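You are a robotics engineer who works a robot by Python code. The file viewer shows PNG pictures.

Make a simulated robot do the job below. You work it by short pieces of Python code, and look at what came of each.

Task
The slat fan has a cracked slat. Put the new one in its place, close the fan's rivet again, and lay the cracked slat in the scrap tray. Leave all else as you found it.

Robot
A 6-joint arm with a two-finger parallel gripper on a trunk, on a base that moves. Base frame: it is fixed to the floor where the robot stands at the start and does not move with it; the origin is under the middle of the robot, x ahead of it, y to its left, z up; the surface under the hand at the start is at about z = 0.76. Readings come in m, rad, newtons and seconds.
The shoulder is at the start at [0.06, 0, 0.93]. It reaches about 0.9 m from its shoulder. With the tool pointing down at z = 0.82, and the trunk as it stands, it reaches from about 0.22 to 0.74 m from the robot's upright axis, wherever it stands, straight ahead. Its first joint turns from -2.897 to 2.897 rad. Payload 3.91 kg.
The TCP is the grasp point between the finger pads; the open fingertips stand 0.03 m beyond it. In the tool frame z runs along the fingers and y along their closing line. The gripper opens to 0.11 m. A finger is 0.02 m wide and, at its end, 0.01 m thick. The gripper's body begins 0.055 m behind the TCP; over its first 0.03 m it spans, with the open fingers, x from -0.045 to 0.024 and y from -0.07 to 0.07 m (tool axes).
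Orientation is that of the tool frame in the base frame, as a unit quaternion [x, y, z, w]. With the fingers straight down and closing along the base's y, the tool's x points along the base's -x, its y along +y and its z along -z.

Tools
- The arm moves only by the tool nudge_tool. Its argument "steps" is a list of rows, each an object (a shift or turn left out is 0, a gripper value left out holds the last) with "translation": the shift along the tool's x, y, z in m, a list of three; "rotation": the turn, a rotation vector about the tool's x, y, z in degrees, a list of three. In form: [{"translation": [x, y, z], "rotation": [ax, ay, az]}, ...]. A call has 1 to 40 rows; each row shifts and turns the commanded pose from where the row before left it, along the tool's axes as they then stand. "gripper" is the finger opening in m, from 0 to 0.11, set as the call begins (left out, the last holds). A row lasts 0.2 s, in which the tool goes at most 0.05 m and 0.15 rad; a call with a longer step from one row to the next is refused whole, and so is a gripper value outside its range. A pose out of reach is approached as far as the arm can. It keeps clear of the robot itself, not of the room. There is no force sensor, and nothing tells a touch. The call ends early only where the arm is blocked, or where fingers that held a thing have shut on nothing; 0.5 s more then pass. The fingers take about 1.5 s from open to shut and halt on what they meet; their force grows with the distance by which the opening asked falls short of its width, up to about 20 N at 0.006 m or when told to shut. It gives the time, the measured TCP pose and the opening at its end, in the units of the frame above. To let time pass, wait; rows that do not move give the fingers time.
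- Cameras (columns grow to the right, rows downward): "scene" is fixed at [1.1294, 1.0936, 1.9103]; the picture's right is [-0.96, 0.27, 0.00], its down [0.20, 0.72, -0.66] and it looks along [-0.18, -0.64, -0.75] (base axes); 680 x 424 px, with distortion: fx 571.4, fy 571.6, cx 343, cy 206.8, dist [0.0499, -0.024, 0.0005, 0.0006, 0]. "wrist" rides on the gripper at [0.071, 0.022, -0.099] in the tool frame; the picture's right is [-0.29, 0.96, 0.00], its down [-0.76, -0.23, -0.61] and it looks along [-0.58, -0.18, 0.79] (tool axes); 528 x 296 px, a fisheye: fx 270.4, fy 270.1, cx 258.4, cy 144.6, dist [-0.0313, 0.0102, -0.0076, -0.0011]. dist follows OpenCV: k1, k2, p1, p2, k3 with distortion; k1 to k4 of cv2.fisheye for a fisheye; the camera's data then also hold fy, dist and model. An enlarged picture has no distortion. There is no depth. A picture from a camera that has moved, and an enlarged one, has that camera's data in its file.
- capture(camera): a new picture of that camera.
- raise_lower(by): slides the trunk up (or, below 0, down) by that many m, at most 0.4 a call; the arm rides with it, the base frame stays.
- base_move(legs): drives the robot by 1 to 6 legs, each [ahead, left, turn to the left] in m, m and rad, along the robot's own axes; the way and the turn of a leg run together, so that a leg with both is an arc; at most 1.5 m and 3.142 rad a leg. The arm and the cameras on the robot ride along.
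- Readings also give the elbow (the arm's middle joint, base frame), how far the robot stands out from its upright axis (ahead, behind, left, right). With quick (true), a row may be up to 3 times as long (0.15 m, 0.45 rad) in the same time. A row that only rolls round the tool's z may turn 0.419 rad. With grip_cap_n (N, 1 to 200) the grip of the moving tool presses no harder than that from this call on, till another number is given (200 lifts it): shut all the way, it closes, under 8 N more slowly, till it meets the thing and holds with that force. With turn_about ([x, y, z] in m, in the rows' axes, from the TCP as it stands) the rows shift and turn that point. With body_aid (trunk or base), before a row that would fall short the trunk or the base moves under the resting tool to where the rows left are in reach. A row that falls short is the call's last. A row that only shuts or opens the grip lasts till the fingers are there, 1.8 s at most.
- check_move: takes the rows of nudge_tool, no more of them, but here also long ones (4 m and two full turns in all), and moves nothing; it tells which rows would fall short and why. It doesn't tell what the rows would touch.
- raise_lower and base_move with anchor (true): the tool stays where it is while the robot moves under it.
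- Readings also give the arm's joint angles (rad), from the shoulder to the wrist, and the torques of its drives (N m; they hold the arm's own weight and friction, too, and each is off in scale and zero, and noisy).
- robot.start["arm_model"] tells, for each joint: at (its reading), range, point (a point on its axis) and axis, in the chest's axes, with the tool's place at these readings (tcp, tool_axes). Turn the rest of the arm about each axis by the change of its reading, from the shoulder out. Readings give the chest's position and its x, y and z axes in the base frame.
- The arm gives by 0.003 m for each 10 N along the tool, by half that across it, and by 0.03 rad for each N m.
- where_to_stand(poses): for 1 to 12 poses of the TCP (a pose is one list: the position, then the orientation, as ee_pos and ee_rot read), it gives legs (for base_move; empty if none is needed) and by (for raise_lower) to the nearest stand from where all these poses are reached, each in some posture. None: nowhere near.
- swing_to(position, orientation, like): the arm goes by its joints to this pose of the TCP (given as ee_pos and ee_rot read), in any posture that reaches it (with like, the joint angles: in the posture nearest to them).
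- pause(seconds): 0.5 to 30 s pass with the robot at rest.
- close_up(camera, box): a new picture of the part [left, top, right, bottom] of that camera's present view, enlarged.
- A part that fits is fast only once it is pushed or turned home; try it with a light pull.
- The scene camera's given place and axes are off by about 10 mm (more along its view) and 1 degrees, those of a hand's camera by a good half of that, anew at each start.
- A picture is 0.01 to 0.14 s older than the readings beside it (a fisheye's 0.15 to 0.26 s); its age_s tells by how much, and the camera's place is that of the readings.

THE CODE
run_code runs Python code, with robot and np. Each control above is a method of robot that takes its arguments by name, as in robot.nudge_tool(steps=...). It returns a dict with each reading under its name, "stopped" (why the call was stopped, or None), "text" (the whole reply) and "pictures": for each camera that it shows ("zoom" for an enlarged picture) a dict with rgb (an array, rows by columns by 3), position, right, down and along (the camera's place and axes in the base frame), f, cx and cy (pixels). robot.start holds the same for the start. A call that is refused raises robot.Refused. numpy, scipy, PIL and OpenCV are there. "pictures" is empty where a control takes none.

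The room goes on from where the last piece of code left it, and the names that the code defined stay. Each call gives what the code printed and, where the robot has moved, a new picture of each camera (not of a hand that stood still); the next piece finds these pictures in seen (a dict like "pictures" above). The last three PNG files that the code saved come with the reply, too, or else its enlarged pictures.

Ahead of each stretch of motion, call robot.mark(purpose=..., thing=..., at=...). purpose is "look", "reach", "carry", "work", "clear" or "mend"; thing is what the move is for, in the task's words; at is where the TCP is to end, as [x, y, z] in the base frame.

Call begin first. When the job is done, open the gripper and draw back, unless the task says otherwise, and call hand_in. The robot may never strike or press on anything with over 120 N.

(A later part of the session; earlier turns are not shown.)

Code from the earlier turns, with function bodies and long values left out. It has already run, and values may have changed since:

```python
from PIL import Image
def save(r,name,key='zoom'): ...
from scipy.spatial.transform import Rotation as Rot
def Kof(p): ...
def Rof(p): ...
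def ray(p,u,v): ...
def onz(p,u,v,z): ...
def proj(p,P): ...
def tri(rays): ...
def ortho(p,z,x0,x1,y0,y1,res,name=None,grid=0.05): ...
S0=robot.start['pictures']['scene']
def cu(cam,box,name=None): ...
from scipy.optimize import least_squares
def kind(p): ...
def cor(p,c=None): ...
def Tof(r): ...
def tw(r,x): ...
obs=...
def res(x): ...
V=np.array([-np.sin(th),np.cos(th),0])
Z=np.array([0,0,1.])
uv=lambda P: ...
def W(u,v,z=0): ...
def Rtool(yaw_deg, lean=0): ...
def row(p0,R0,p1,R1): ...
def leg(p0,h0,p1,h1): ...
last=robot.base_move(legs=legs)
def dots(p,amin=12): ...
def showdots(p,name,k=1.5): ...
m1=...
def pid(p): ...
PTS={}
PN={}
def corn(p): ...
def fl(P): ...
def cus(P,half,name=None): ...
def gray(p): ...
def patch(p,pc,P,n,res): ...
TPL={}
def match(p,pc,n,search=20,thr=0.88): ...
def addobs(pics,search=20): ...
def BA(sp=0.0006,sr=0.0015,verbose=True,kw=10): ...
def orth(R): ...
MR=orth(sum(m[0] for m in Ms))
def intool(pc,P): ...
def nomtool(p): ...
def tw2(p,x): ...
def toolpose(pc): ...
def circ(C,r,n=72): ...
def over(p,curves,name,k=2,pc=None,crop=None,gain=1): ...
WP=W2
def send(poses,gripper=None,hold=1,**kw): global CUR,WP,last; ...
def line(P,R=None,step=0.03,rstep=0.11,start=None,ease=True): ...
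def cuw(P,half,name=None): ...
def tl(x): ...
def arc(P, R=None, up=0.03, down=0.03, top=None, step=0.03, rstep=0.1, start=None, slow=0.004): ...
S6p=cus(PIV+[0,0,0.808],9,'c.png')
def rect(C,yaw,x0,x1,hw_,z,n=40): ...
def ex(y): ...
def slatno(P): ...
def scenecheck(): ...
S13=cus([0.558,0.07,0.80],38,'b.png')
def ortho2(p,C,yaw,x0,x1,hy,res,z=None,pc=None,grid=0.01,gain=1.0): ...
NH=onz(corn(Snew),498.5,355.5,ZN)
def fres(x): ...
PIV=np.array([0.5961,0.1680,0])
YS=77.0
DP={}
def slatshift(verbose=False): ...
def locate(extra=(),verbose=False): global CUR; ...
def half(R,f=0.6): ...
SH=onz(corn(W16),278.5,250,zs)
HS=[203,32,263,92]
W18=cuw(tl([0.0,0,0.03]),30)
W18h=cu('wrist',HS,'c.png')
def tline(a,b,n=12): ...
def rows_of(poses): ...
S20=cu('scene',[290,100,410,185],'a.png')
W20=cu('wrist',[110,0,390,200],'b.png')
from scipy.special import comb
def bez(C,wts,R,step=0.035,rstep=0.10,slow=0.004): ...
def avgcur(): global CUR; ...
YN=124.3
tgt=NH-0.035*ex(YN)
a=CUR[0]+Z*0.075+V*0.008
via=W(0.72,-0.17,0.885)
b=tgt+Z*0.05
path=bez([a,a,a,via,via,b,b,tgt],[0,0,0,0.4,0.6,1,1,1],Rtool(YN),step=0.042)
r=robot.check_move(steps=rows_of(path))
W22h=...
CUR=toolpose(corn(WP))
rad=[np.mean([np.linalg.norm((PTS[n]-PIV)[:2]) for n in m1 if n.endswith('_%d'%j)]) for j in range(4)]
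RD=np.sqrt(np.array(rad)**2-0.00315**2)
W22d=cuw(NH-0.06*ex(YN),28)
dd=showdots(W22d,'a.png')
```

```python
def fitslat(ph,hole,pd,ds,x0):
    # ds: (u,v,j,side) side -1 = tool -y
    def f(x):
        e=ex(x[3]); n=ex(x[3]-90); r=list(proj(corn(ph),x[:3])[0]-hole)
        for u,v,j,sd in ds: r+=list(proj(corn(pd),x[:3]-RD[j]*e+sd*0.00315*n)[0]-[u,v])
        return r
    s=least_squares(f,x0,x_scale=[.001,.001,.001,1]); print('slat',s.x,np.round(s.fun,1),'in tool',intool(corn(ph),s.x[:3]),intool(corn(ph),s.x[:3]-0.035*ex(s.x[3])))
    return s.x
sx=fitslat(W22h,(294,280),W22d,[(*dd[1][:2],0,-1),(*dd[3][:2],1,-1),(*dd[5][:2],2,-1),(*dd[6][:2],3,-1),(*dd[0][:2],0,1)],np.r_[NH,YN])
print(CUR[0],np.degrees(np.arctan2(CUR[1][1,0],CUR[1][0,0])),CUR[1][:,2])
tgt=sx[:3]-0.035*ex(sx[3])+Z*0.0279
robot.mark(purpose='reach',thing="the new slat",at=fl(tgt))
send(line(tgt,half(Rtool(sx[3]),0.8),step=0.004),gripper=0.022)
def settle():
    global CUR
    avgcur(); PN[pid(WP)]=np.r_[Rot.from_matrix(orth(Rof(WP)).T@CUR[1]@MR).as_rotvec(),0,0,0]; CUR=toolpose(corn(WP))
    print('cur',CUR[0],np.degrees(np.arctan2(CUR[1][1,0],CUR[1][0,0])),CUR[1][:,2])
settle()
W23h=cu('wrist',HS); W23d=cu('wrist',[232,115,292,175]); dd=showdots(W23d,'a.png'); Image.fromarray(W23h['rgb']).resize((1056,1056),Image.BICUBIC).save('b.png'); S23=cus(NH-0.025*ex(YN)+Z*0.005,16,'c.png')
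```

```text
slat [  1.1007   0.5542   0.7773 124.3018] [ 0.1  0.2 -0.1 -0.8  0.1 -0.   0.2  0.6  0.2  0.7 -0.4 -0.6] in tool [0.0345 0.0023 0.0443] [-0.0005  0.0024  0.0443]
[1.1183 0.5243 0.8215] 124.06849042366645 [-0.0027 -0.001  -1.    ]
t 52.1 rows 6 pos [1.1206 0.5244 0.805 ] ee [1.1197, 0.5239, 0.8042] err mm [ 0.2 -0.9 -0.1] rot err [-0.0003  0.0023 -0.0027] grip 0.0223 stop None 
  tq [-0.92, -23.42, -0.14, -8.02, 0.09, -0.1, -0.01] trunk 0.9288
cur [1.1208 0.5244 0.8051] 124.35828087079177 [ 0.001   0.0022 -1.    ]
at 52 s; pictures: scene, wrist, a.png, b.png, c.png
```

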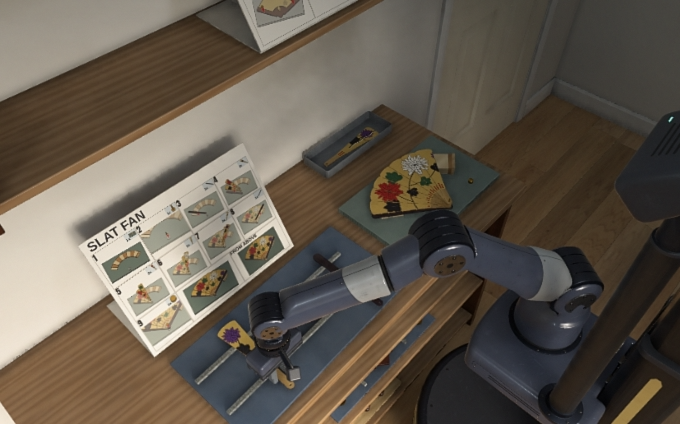

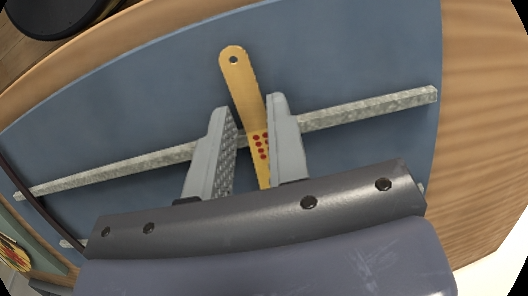

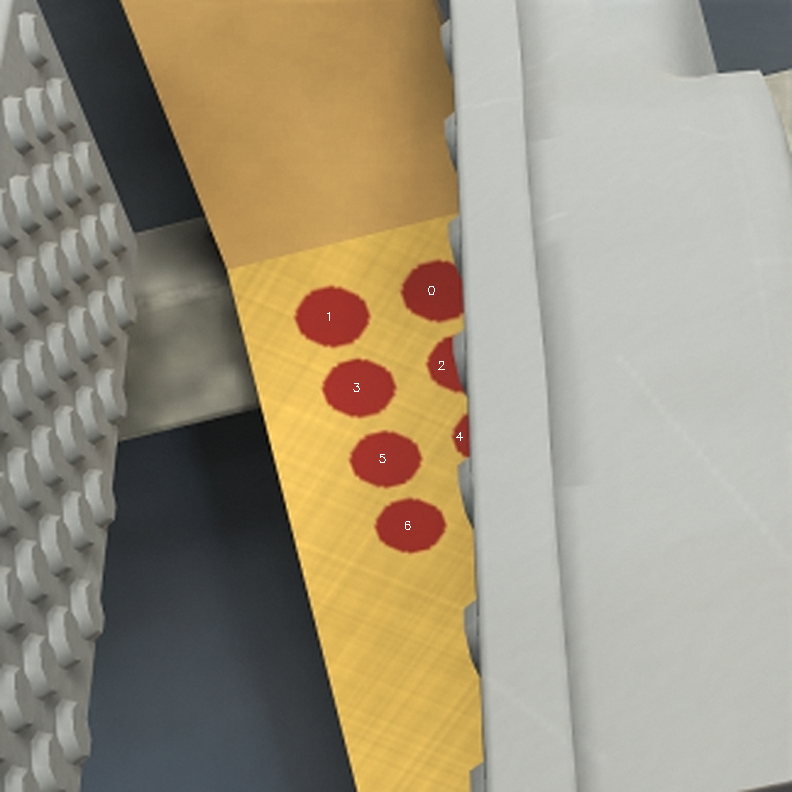

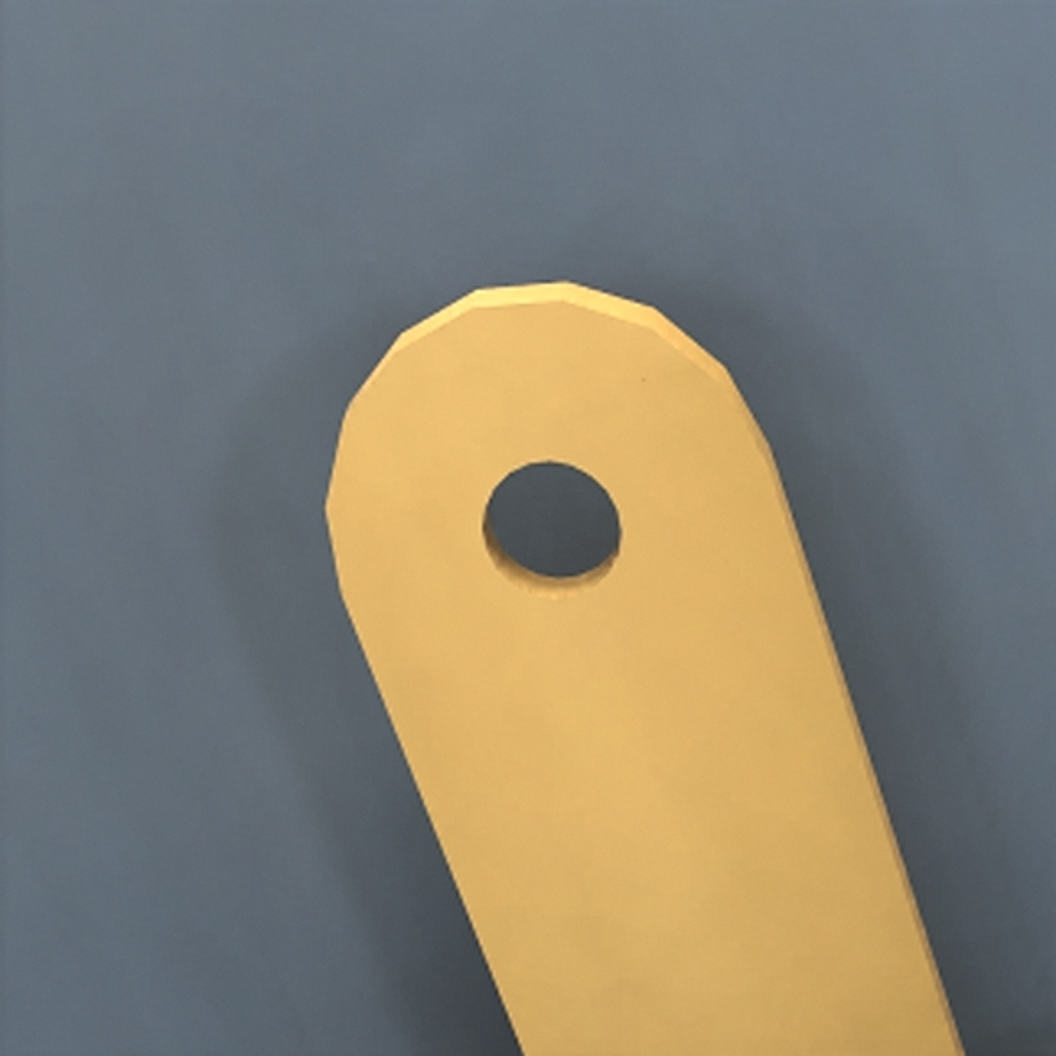

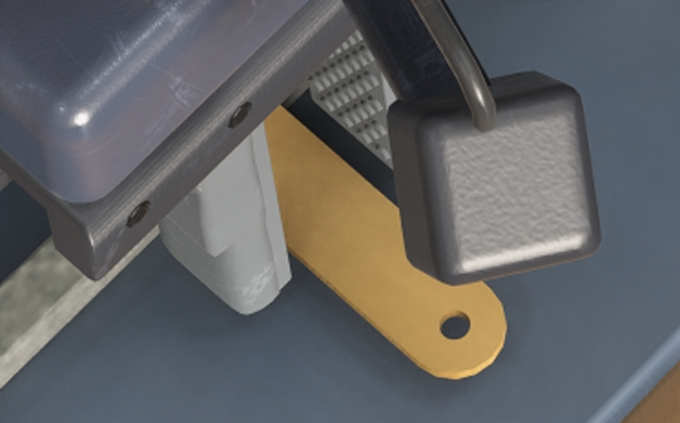

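```python
sx=fitslat(W23h,(275.5,263),W23d,[(*dd[1][:2],0,-1),(*dd[3][:2],1,-1),(*dd[5][:2],2,-1),(*dd[6][:2],3,-1)],sx)
q=intool(corn(WP),sx[:3]-0.036*ex(sx[3]))
if 0.0270<q[2]<0.0283:
    send([],gripper=0.0,hold=2); settle()
    W24h=cu('wrist',HS,'b.png'); W24d=cu('wrist',[232,115,292,175]); dd=showdots(W24d,'a.png'); S24=cus(NH-0.1*ex(YN)+Z*0.005,45,'c.png')
```

```text
slat [  1.1011   0.5552   0.7768 124.2379] [ 0.   0.1 -0.1 -0.9 -0.  -0.2  0.1  0.4  0.1  0.5] in tool [0.0365 0.0011 0.0283] [0.0015 0.001  0.0283]
t 52.9 rows 2 pos [1.1207 0.5247 0.8054] ee [1.1198, 0.5243, 0.8046] err mm [-0.2  0.4  0.3] rot err [ 0.0031  0.0013 -0.0009] grip 0.0151 stop None 
  tq [-0.6, -22.71, -0.28, -8.16, 0.14, -0.02, 0.01] trunk 0.9288
cur [1.1208 0.5247 0.8054] 124.35900377200628 [-0.0007  0.0017 -1.    ]
at 53 s; pictures: scene, wrist, b.png, a.png, c.png
```

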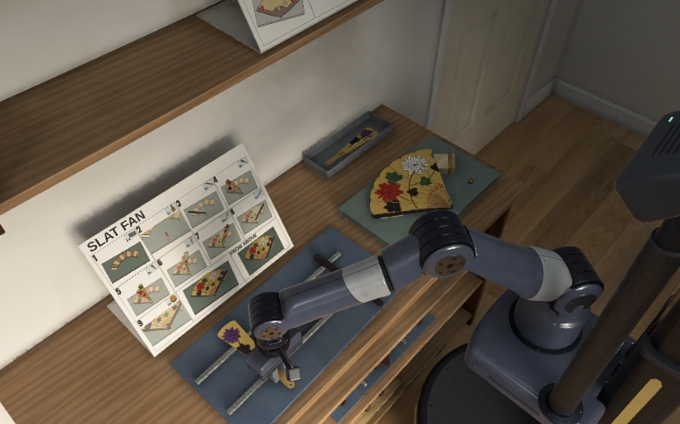

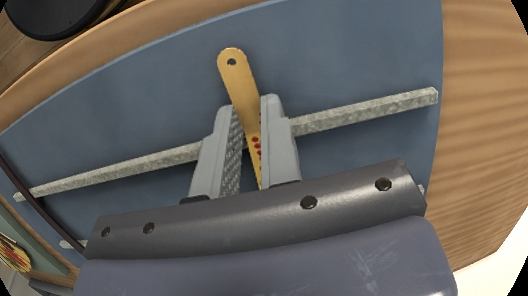

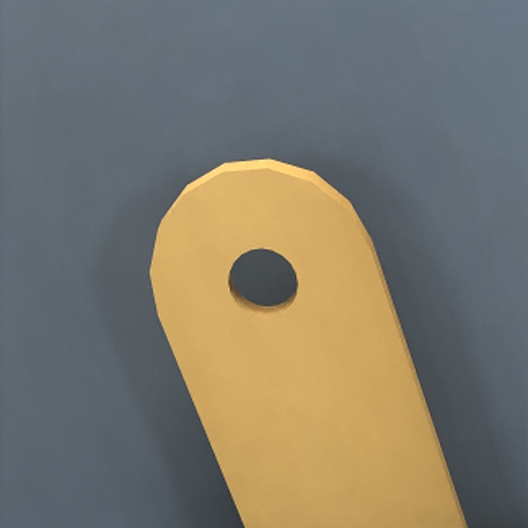

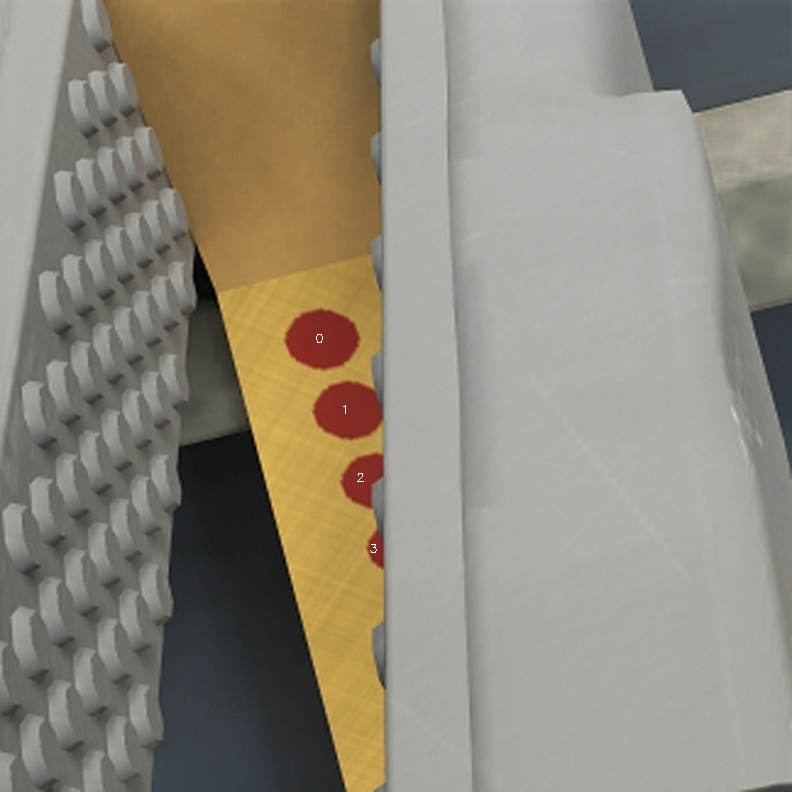

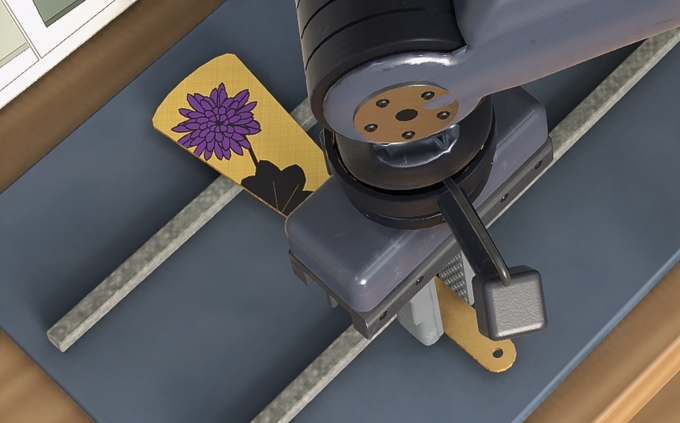

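```python
sx=fitslat(W24h,(262.8,281),W24d,[(*dd[0][:2],0,-1)],sx)
HT=intool(corn(WP),sx[:3])
d18=[d for d in dots(W18) if 1000<d[2]<2500]; print(d18)
fitslat(W18h,(274.5,298),W18,[(310.3,468.3,0,-1)],np.r_[SH,77.])
S25=cus(PIV+Z*0.808,9)
over(S25,[[PTS['post']],circ(PIV+Z*0.8005,0.008,36)],'a.png',k=3,crop=(220,120,460,330),gain=1.4)
over(S6p,[[PTS['post']]],'b.png',k=3,crop=(220,120,460,330),gain=1.4);
print(S25['cx'],S25['cy'],S25['f'],S6p['cx'],S6p['cy'],S6p['f'])
```

```text
slat [  1.1004   0.5545   0.7785 124.5558] [ 0.  0.  0. -0.] in tool [0.036 0.    0.027] [0.001  0.0001 0.0269]
[(np.float64(310.5840768702814), np.float64(468.4145504461222), np.int64(1457))]
slat [ 0.5953  0.1682  0.8028 76.9975] [-0.  0. -0.  0.] in tool [0.0345 0.0003 0.0272] [-0.0005  0.0002  0.0272]
-1322.9 322.6 8948.3 -1322.9 325.8 8948.3
at 53 s; pictures: a.png, b.png
```

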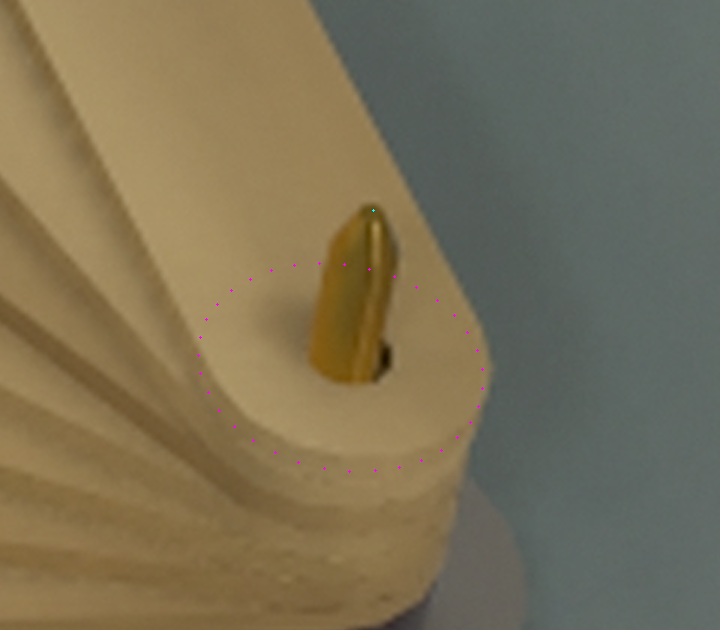

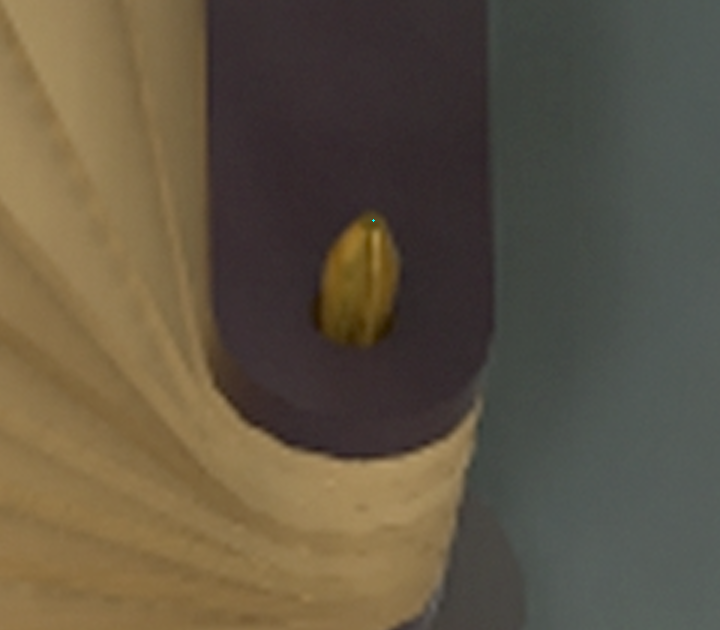

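```python
POST=np.array([0.5960,0.1679,0.8135])
R=Rtool(YS); tgt=POST-R@np.array([HT[0],HT[1],0]); tgt[2]=0.848
robot.mark(purpose='carry',thing="the new slat",at=fl(tgt))
send(arc(tgt,R,top=0.872,step=0.035,slow=0.003))
def slatshift(verbose=False):
    pics=[cus([0.625,0.125,0.795],20),cus([0.73,0.11,0.79],28),cus([0.62,0.02,0.80],28)]; out={}
    for n in TPL:
        ref=[o for o in obs[n] if kind(o[0])=='s']
        if not ref or slatno(PTS[n])>7: continue
        for p in pics:
            q=match(p,corn(p),n,30 if n[1]=='f' else 17,0.85)
            if q is not None:
                out.setdefault(slatno(PTS[n]),[]).append((PTS[n],(onz(corn(p),*q,PTS[n][2])-onz(corn(ref[0][0]),*ref[0][1:],PTS[n][2]))[:2])); break
    C=corn(S0)['position']
    def disp(x,P):
        r=P[:,:2]-PIV[:2]; return np.c_[x[:2]+x[2]*np.c_[-r[:,1],r[:,0]],x[3]*(1-np.linalg.norm(r,axis=1)/0.18)]
    for k,L in sorted(out.items()):
        P=np.array([a for a,b in L]); d=np.array([b for a,b in L]); g=(P-C)[:,:2]/(C[2]-P[:,2:])
        def f(x): D=disp(x,P); return np.r_[((D[:,:2]+D[:,2:]*g-d)/0.00008).ravel(),x[:2]/0.00015,x[3]/0.001]
        x=least_squares(f,np.zeros(4),loss='soft_l1',x_scale=0.001).x
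        if verbose: print('slat',k,len(L),(x[:2]*1000).round(2),'mm',np.degrees(x[2]).round(2),'deg dz',round(x[3]*1000,2))
        for n in TPL:
            if slatno(PTS[n])==k: DP[n]=disp(x,PTS[n][None])[0]
locate(verbose=True)
W26h=cu('wrist',HS); S26=cus(PIV+Z*0.812,9); S26f=cus([0.558,0.07,0.81],38,'c.png')
print('hole',tl(HT))
over(W26h,[[POST],circ(tl(HT),0.0024,24),circ([POST[0],POST[1],tl(HT)[2]],0.0024,24)],'a.png')
over(S26,[[POST],circ(tl(HT),0.0024,16),circ([POST[0],POST[1],tl(HT)[2]],0.0024,16)],'b.png',k=3,crop=(200,40,500,350),gain=1.3);
```

```text
t 58.9 rows 27 pos [0.5864 0.1307 0.8468] ee [0.5869, 0.1319, 0.8463] err mm [-1.5 -2.2 -1.2] rot err [-0.0033 -0.0033 -0.0028] grip 0.015 stop None 
  tq [-0.76, -13.96, -0.51, -6.77, 0.12, -0.02, -0.03] trunk 0.931
slat 1 4 [-0.02 -0.02] mm 0.05 deg dz 0.53
slat 2 10 [-0.04 -0.01] mm 0.06 deg dz 0.69
slat 3 10 [-0.07  0.06] mm 0.08 deg dz 0.83
slat 4 6 [-0.07  0.16] mm 0.09 deg dz 1.14
slat 5 9 [0.18 0.44] mm -0.03 deg dz 1.66
slat 6 9 [0.14 0.52] mm 0.03 deg dz 1.85
slat 7 10 [0.03 0.53] mm 0.05 deg dz 2.12
locate n 39 rms 0.44 e [ 0.0012  0.0038  0.0007 -0.0013 -0.0009  0.0001] tcp [0.5861 0.1318 0.846 ] yaw 77.27 zaxis [ 0.0061 -0.0046 -1.    ] read [ 0.0053 -0.0034 -1.    ]
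  tip [0.5864 0.1319 0.8162]
hole [0.5942 0.1668 0.8189]
at 59 s; pictures: scene, wrist, c.png, a.png, b.png
```

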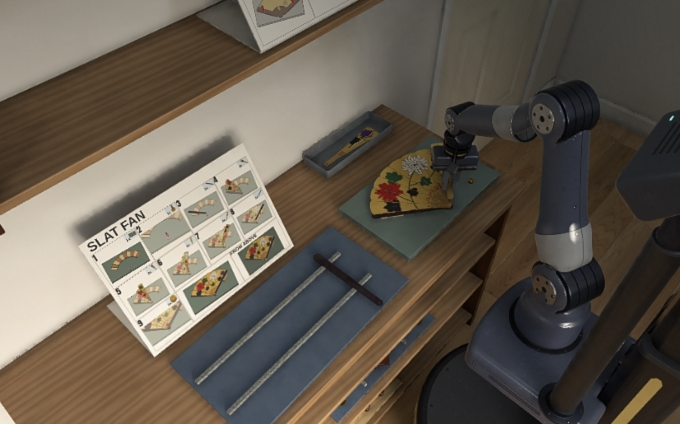

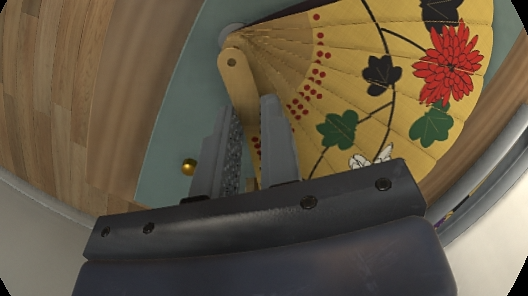

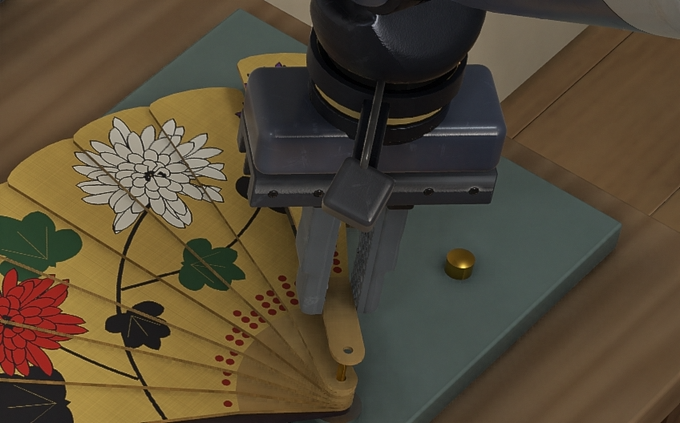

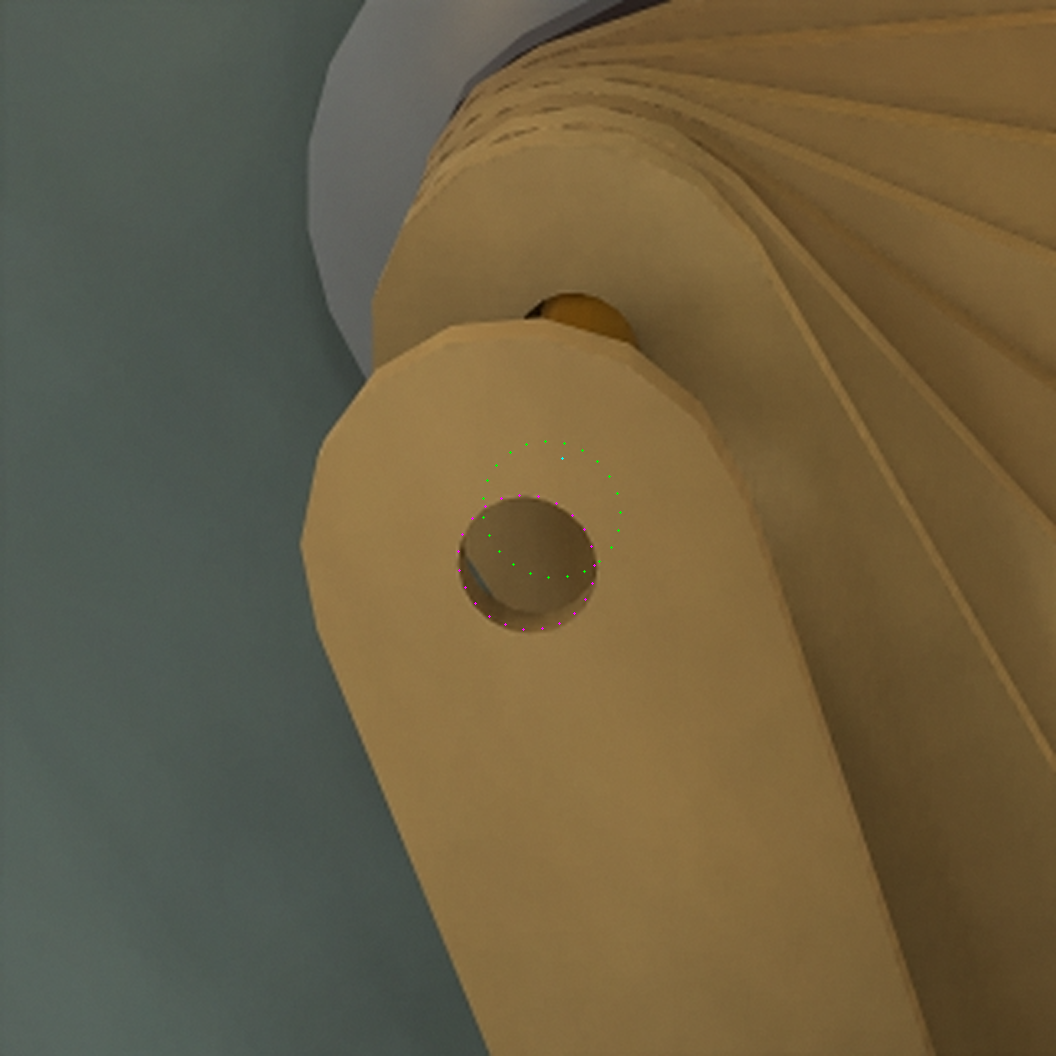

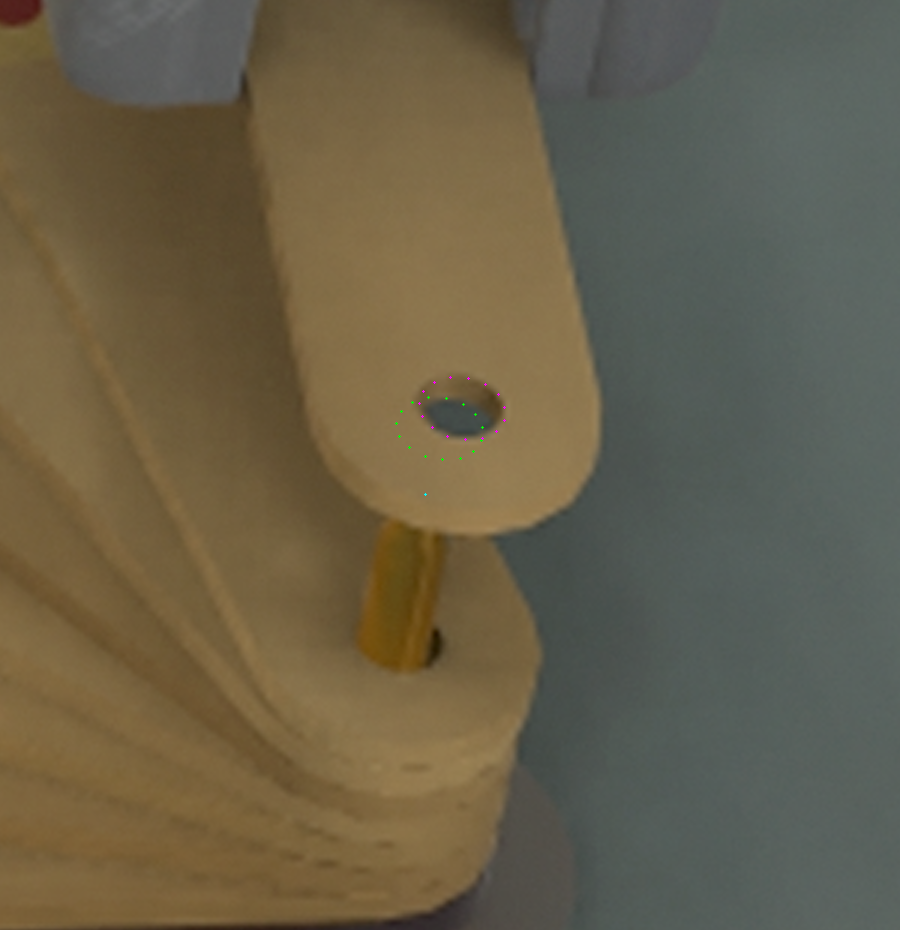

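```python
d=POST-tl(HT); d[2]=-0.0024
send([(CUR[0]+d*0.6,CUR[1]),(CUR[0]+d,CUR[1])])
def holeview(box,HT,g=1.0):
    locate()
    w=cu('wrist',box); s_=cus(PIV+Z*0.812,9); H=tl(HT); print('hole',H,'off mm',((H-POST)*1000).round(1))
    over(w,[[POST],circ(H,0.0024,24),circ([POST[0],POST[1],H[2]],0.0024,24)],'a.png',gain=g,crop=(90,60,450,420))
    over(s_,[[POST],circ(H,0.0024,16),circ([POST[0],POST[1],H[2]],0.0024,16)],'b.png',k=3,crop=(200,40,480,320),gain=1.3*g)
    return w,s_
W27h,S27=holeview(HS,HT)
```

```text
t 59.8 rows 3 pos [0.5888 0.133  0.8427] ee [0.588, 0.1332, 0.8436] err mm [ 1.   0.1 -0.9] rot err [ 0.0034 -0.0003  0.0012] grip 0.015 stop None 
  tq [-0.79, -13.55, -0.22, -7.33, 0.1, -0.06, 0.04] trunk 0.931
locate n 39 rms 0.48 e [ 0.0012  0.0034  0.0011 -0.0014  0.0005 -0.0005] tcp [0.588  0.1335 0.8433] yaw 77.27 zaxis [ 0.0063 -0.0048 -1.    ] read [ 0.0053 -0.0034 -1.    ]
  tip [0.5883 0.1337 0.8135]
hole [0.5962 0.1685 0.8162] off mm [0.2 0.6 2.7]
at 60 s; pictures: scene, wrist, a.png, b.png
```

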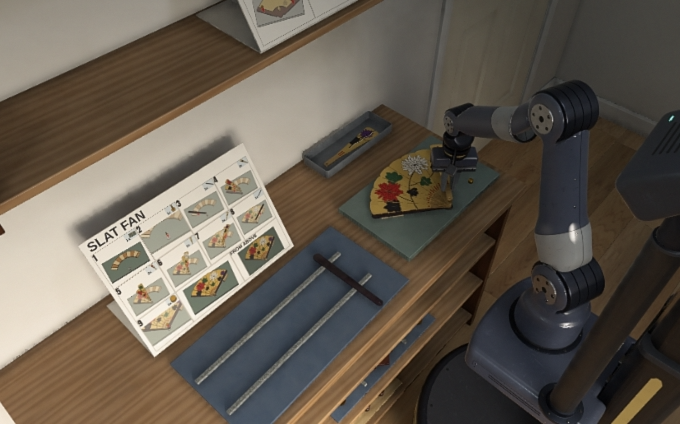

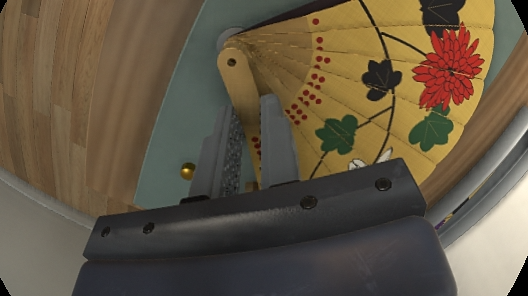

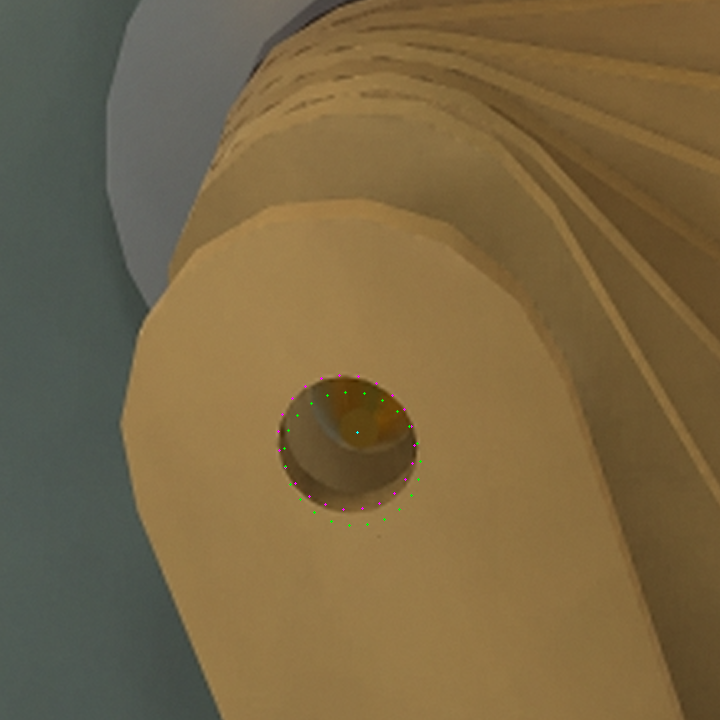

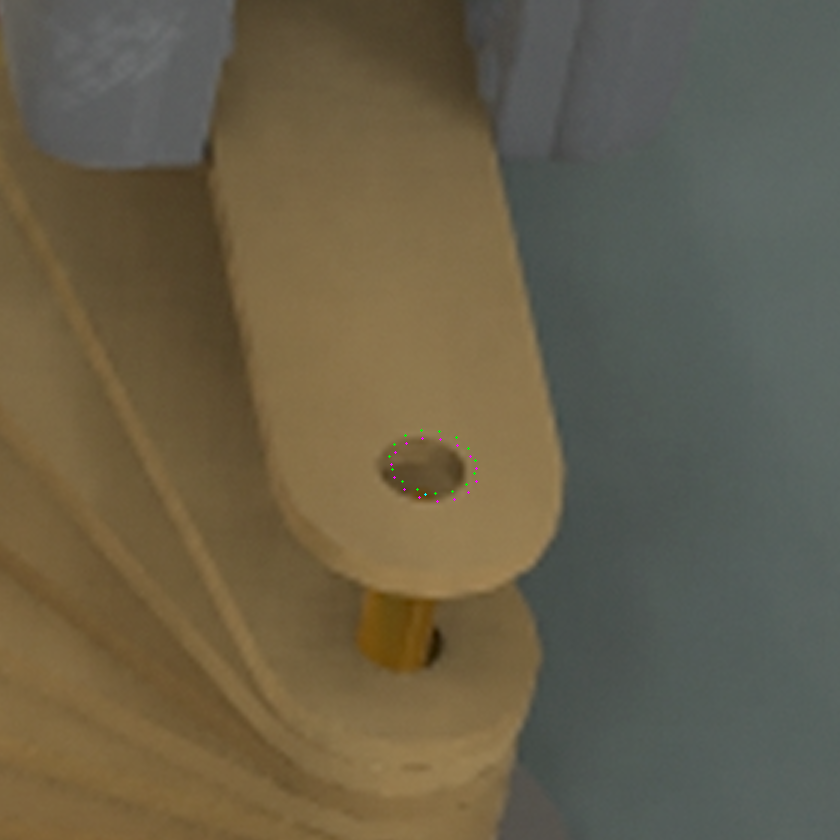

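```python
tgt=CUR[0]+[-0.0002,-0.0003,-0.008]
robot.mark(purpose='carry',thing="the new slat",at=fl([tgt[0],tgt[1],0.8315]))
send(line(tgt,step=0.0015,ease=False))
W28h,S28=holeview(HS,HT)
S28f=cus([0.558,0.07,0.80],38)
a=ortho2(S28f,PIV,77,-0.22,0.015,0.035,0.0002,z=tl(HT)[2]); b=ortho2(S13,PIV,77,-0.22,0.015,0.035,0.0002,z=0.8026)
Image.fromarray(np.vstack([a,b])).save('c.png')
```

```text
t 61.3 rows 7 pos [0.5901 0.1327 0.8367] ee [0.5902, 0.1344, 0.8363] err mm [ 2.3 -0.6  1.4] rot err [ 0.0037  0.0027 -0.0003] grip 0.015 stop None 
  tq [-0.99, -13.5, -0.11, -6.71, 0.25, -0.25, 0.0] trunk 0.9311
locate n 36 rms 0.45 e [-0.0009  0.0022  0.001  -0.0017  0.0004  0.0003] tcp [0.5886 0.1329 0.8368] yaw 77.31 zaxis [ 0.0048 -0.0032 -1.    ] read [ 0.0041 -0.0019 -1.    ]
  tip [0.5888 0.1331 0.807 ]
hole [0.5966 0.1679 0.8097] off mm [ 0.6 -0.  -3.8]
at 61 s; pictures: scene, wrist, a.png, b.png, c.png
```

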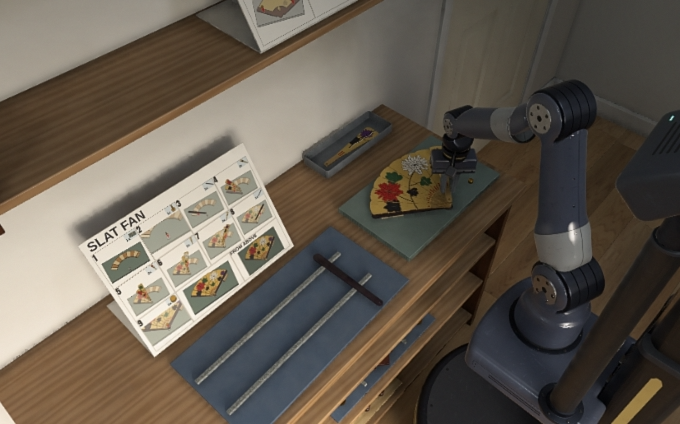

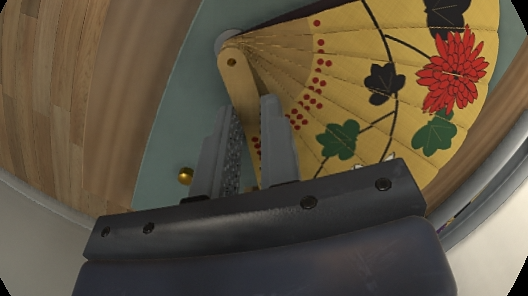

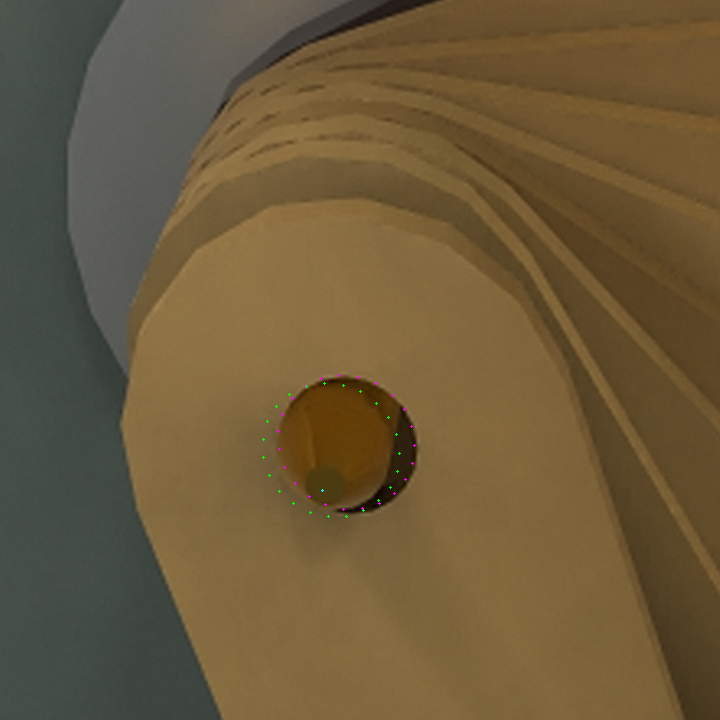

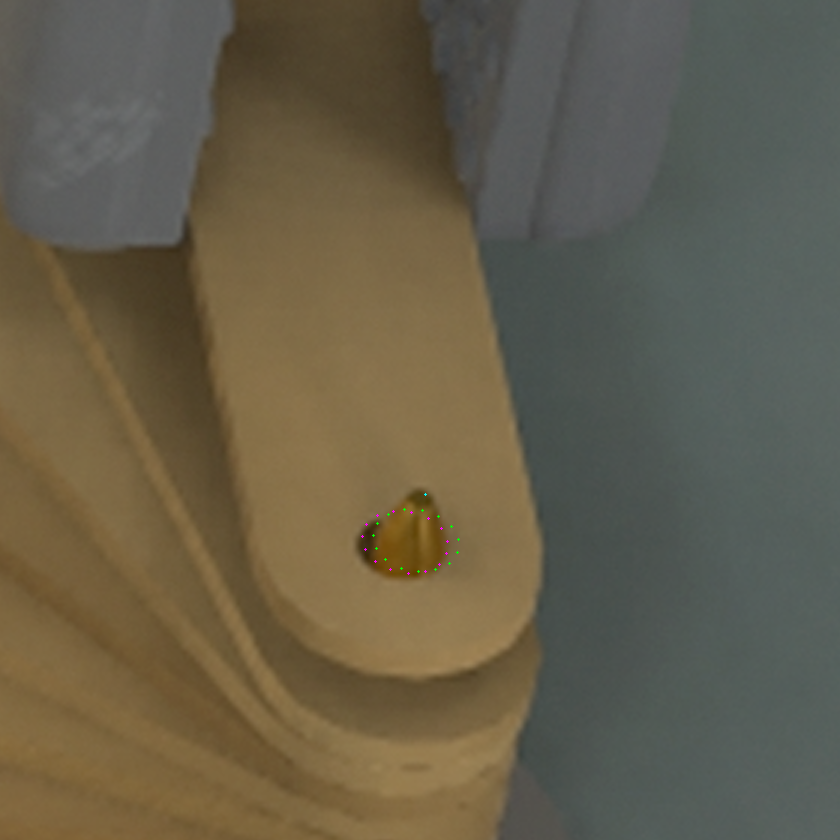

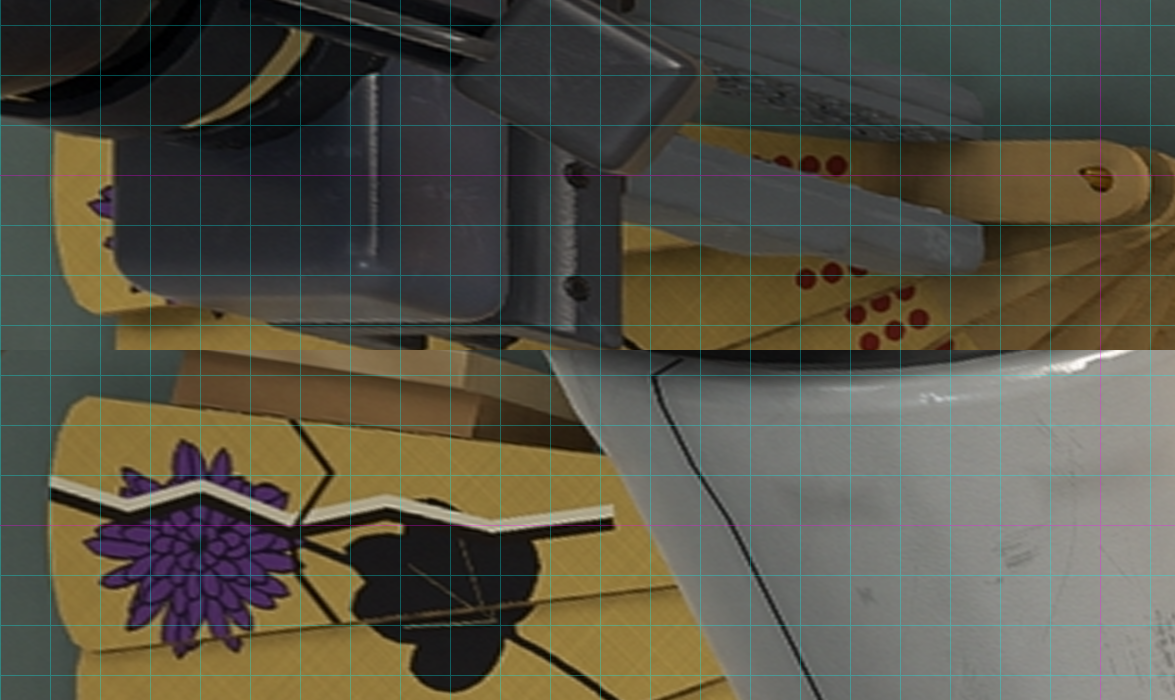

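```python
Rz=Rot.from_rotvec([0,0,np.radians(-0.35)]).as_matrix(); H=tl(HT)
tgt=H+Rz@(CUR[0]-H)+[-0.0007,0.0001,-0.0044]
send(line(tgt,Rz@CUR[1],step=0.0015,ease=False))
W29h,S29=holeview(HS,HT); slatshift(True)
S29f=cus([0.558,0.07,0.80],38)
a=ortho2(S29f,PIV,77,-0.22,0.015,0.035,0.0002,z=tl(HT)[2])
Image.fromarray(np.vstack([a,b])).save('c.png')
```

```text
t 62.4 rows 4 pos [0.5877 0.1331 0.8311] ee [0.5887, 0.1343, 0.8313] err mm [ 0.1  0.1 -1.3] rot err [0.0029 0.0008 0.0046] grip 0.015 stop None 
  tq [-0.86, -13.68, -0.14, -7.25, 0.26, -0.24, -0.01] trunk 0.931
locate n 36 rms 0.48 e [ 0.0001  0.0037 -0.0005 -0.     -0.0001 -0.0002] tcp [0.5883 0.133  0.8311] yaw 76.85 zaxis [ 0.0045 -0.003  -1.    ] read [ 0.0025 -0.0031 -1.    ]
  tip [0.5885 0.1332 0.8013]
hole [0.5966 0.168  0.8041] off mm [ 0.6  0.1 -9.4]
slat 1 4 [-0.02 -0.02] mm 0.05 deg dz 0.53
slat 2 10 [-0.04 -0.  ] mm 0.06 deg dz 0.7
slat 3 10 [-0.07  0.06] mm 0.08 deg dz 0.83
slat 4 6 [-0.06  0.16] mm 0.09 deg dz 1.13
slat 5 9 [0.17 0.44] mm -0.03 deg dz 1.66
slat 6 9 [0.13 0.51] mm 0.03 deg dz 1.85
slat 7 8 [0.05 0.54] mm 0.05 deg dz 2.09
at 62 s; pictures: scene, wrist, a.png, b.png, c.png
```

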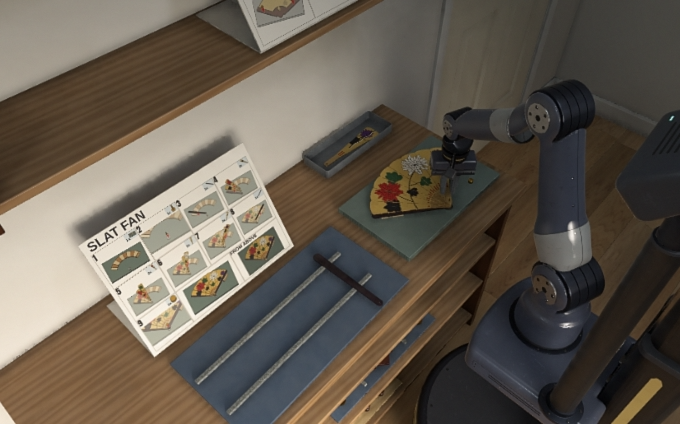

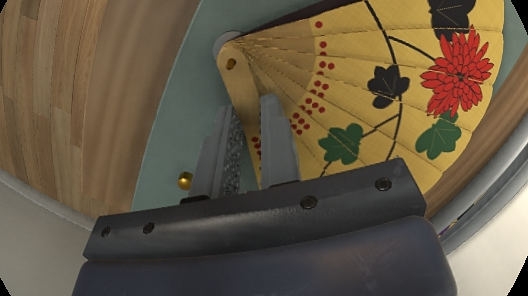

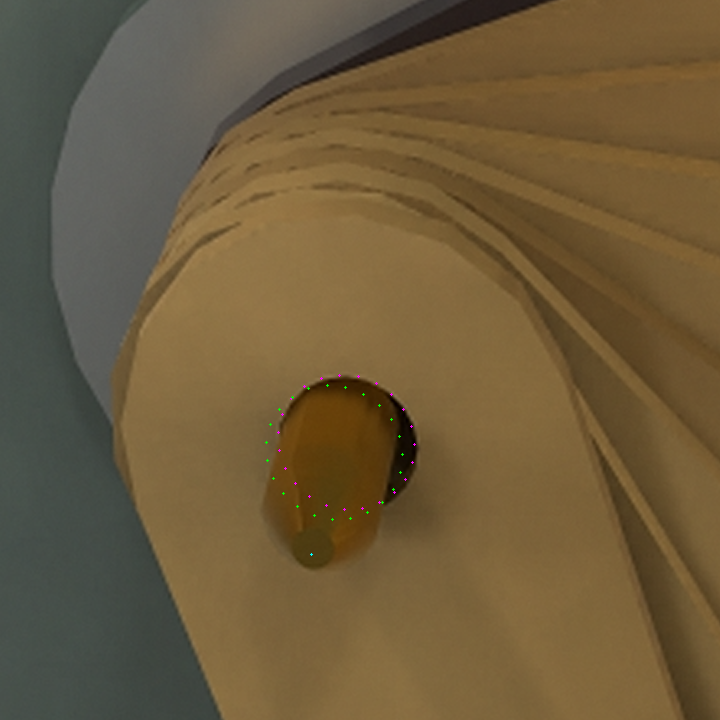

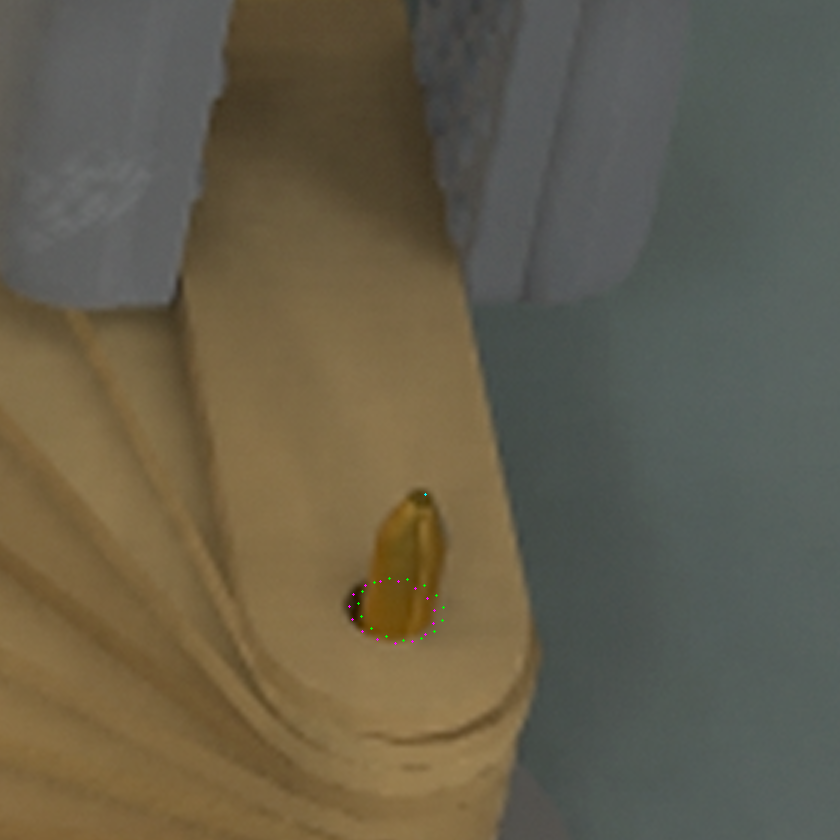

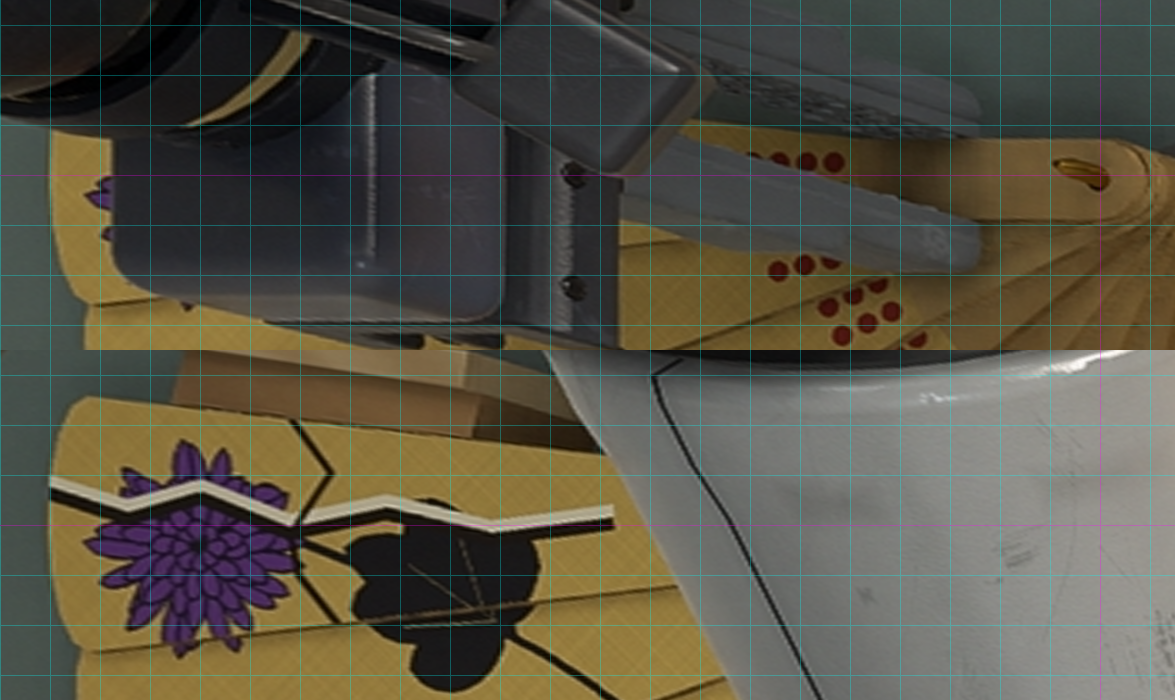

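```python
robot.mark(purpose='clear',thing="the new slat",at=fl(CUR[0]))
send([(CUR[0]+[-0.0003,0,0.0004],CUR[1])],gripper=0.022,hold=1)
locate(verbose=True)
W30=cuw(tl([0.012,0,0.03]),65,'a.png'); S30f=cus([0.558,0.07,0.80],38,'b.png')
a=ortho2(S30f,PIV,77,-0.22,0.015,0.035,0.0002,z=0.8026)
Image.fromarray(np.vstack([a,b])).save('c.png')
```

```text
t 63.1 rows 2 pos [0.5874 0.1326 0.8319] ee [0.5882, 0.1342, 0.8318] err mm [-0.5 -0.4  0.4] rot err [0.0026 0.0028 0.    ] grip 0.0221 stop None 
  tq [-0.67, -14.23, -0.47, -6.35, 0.13, -0.06, 0.03] trunk 0.931
slat 1 4 [-0.02 -0.02] mm 0.05 deg dz 0.53
slat 2 10 [-0.04 -0.  ] mm 0.06 deg dz 0.7
slat 3 10 [-0.07  0.06] mm 0.08 deg dz 0.83
slat 4 6 [-0.07  0.15] mm 0.09 deg dz 1.14
slat 5 9 [0.18 0.44] mm -0.03 deg dz 1.64
slat 6 9 [0.11 0.51] mm 0.04 deg dz 1.83
slat 7 6 [-0.    0.49] mm 0.06 deg dz 1.39
locate n 35 rms 0.5 e [-0.0003  0.0017  0.0001  0.     -0.0005  0.0003] tcp [0.5877 0.1326 0.8314] yaw 76.91 zaxis [ 0.0037 -0.0007 -1.    ] read [ 0.0028 -0.0003 -1.    ]
  tip [0.5879 0.1329 0.8016]
at 63 s; pictures: scene, wrist, a.png, b.png, c.png
```

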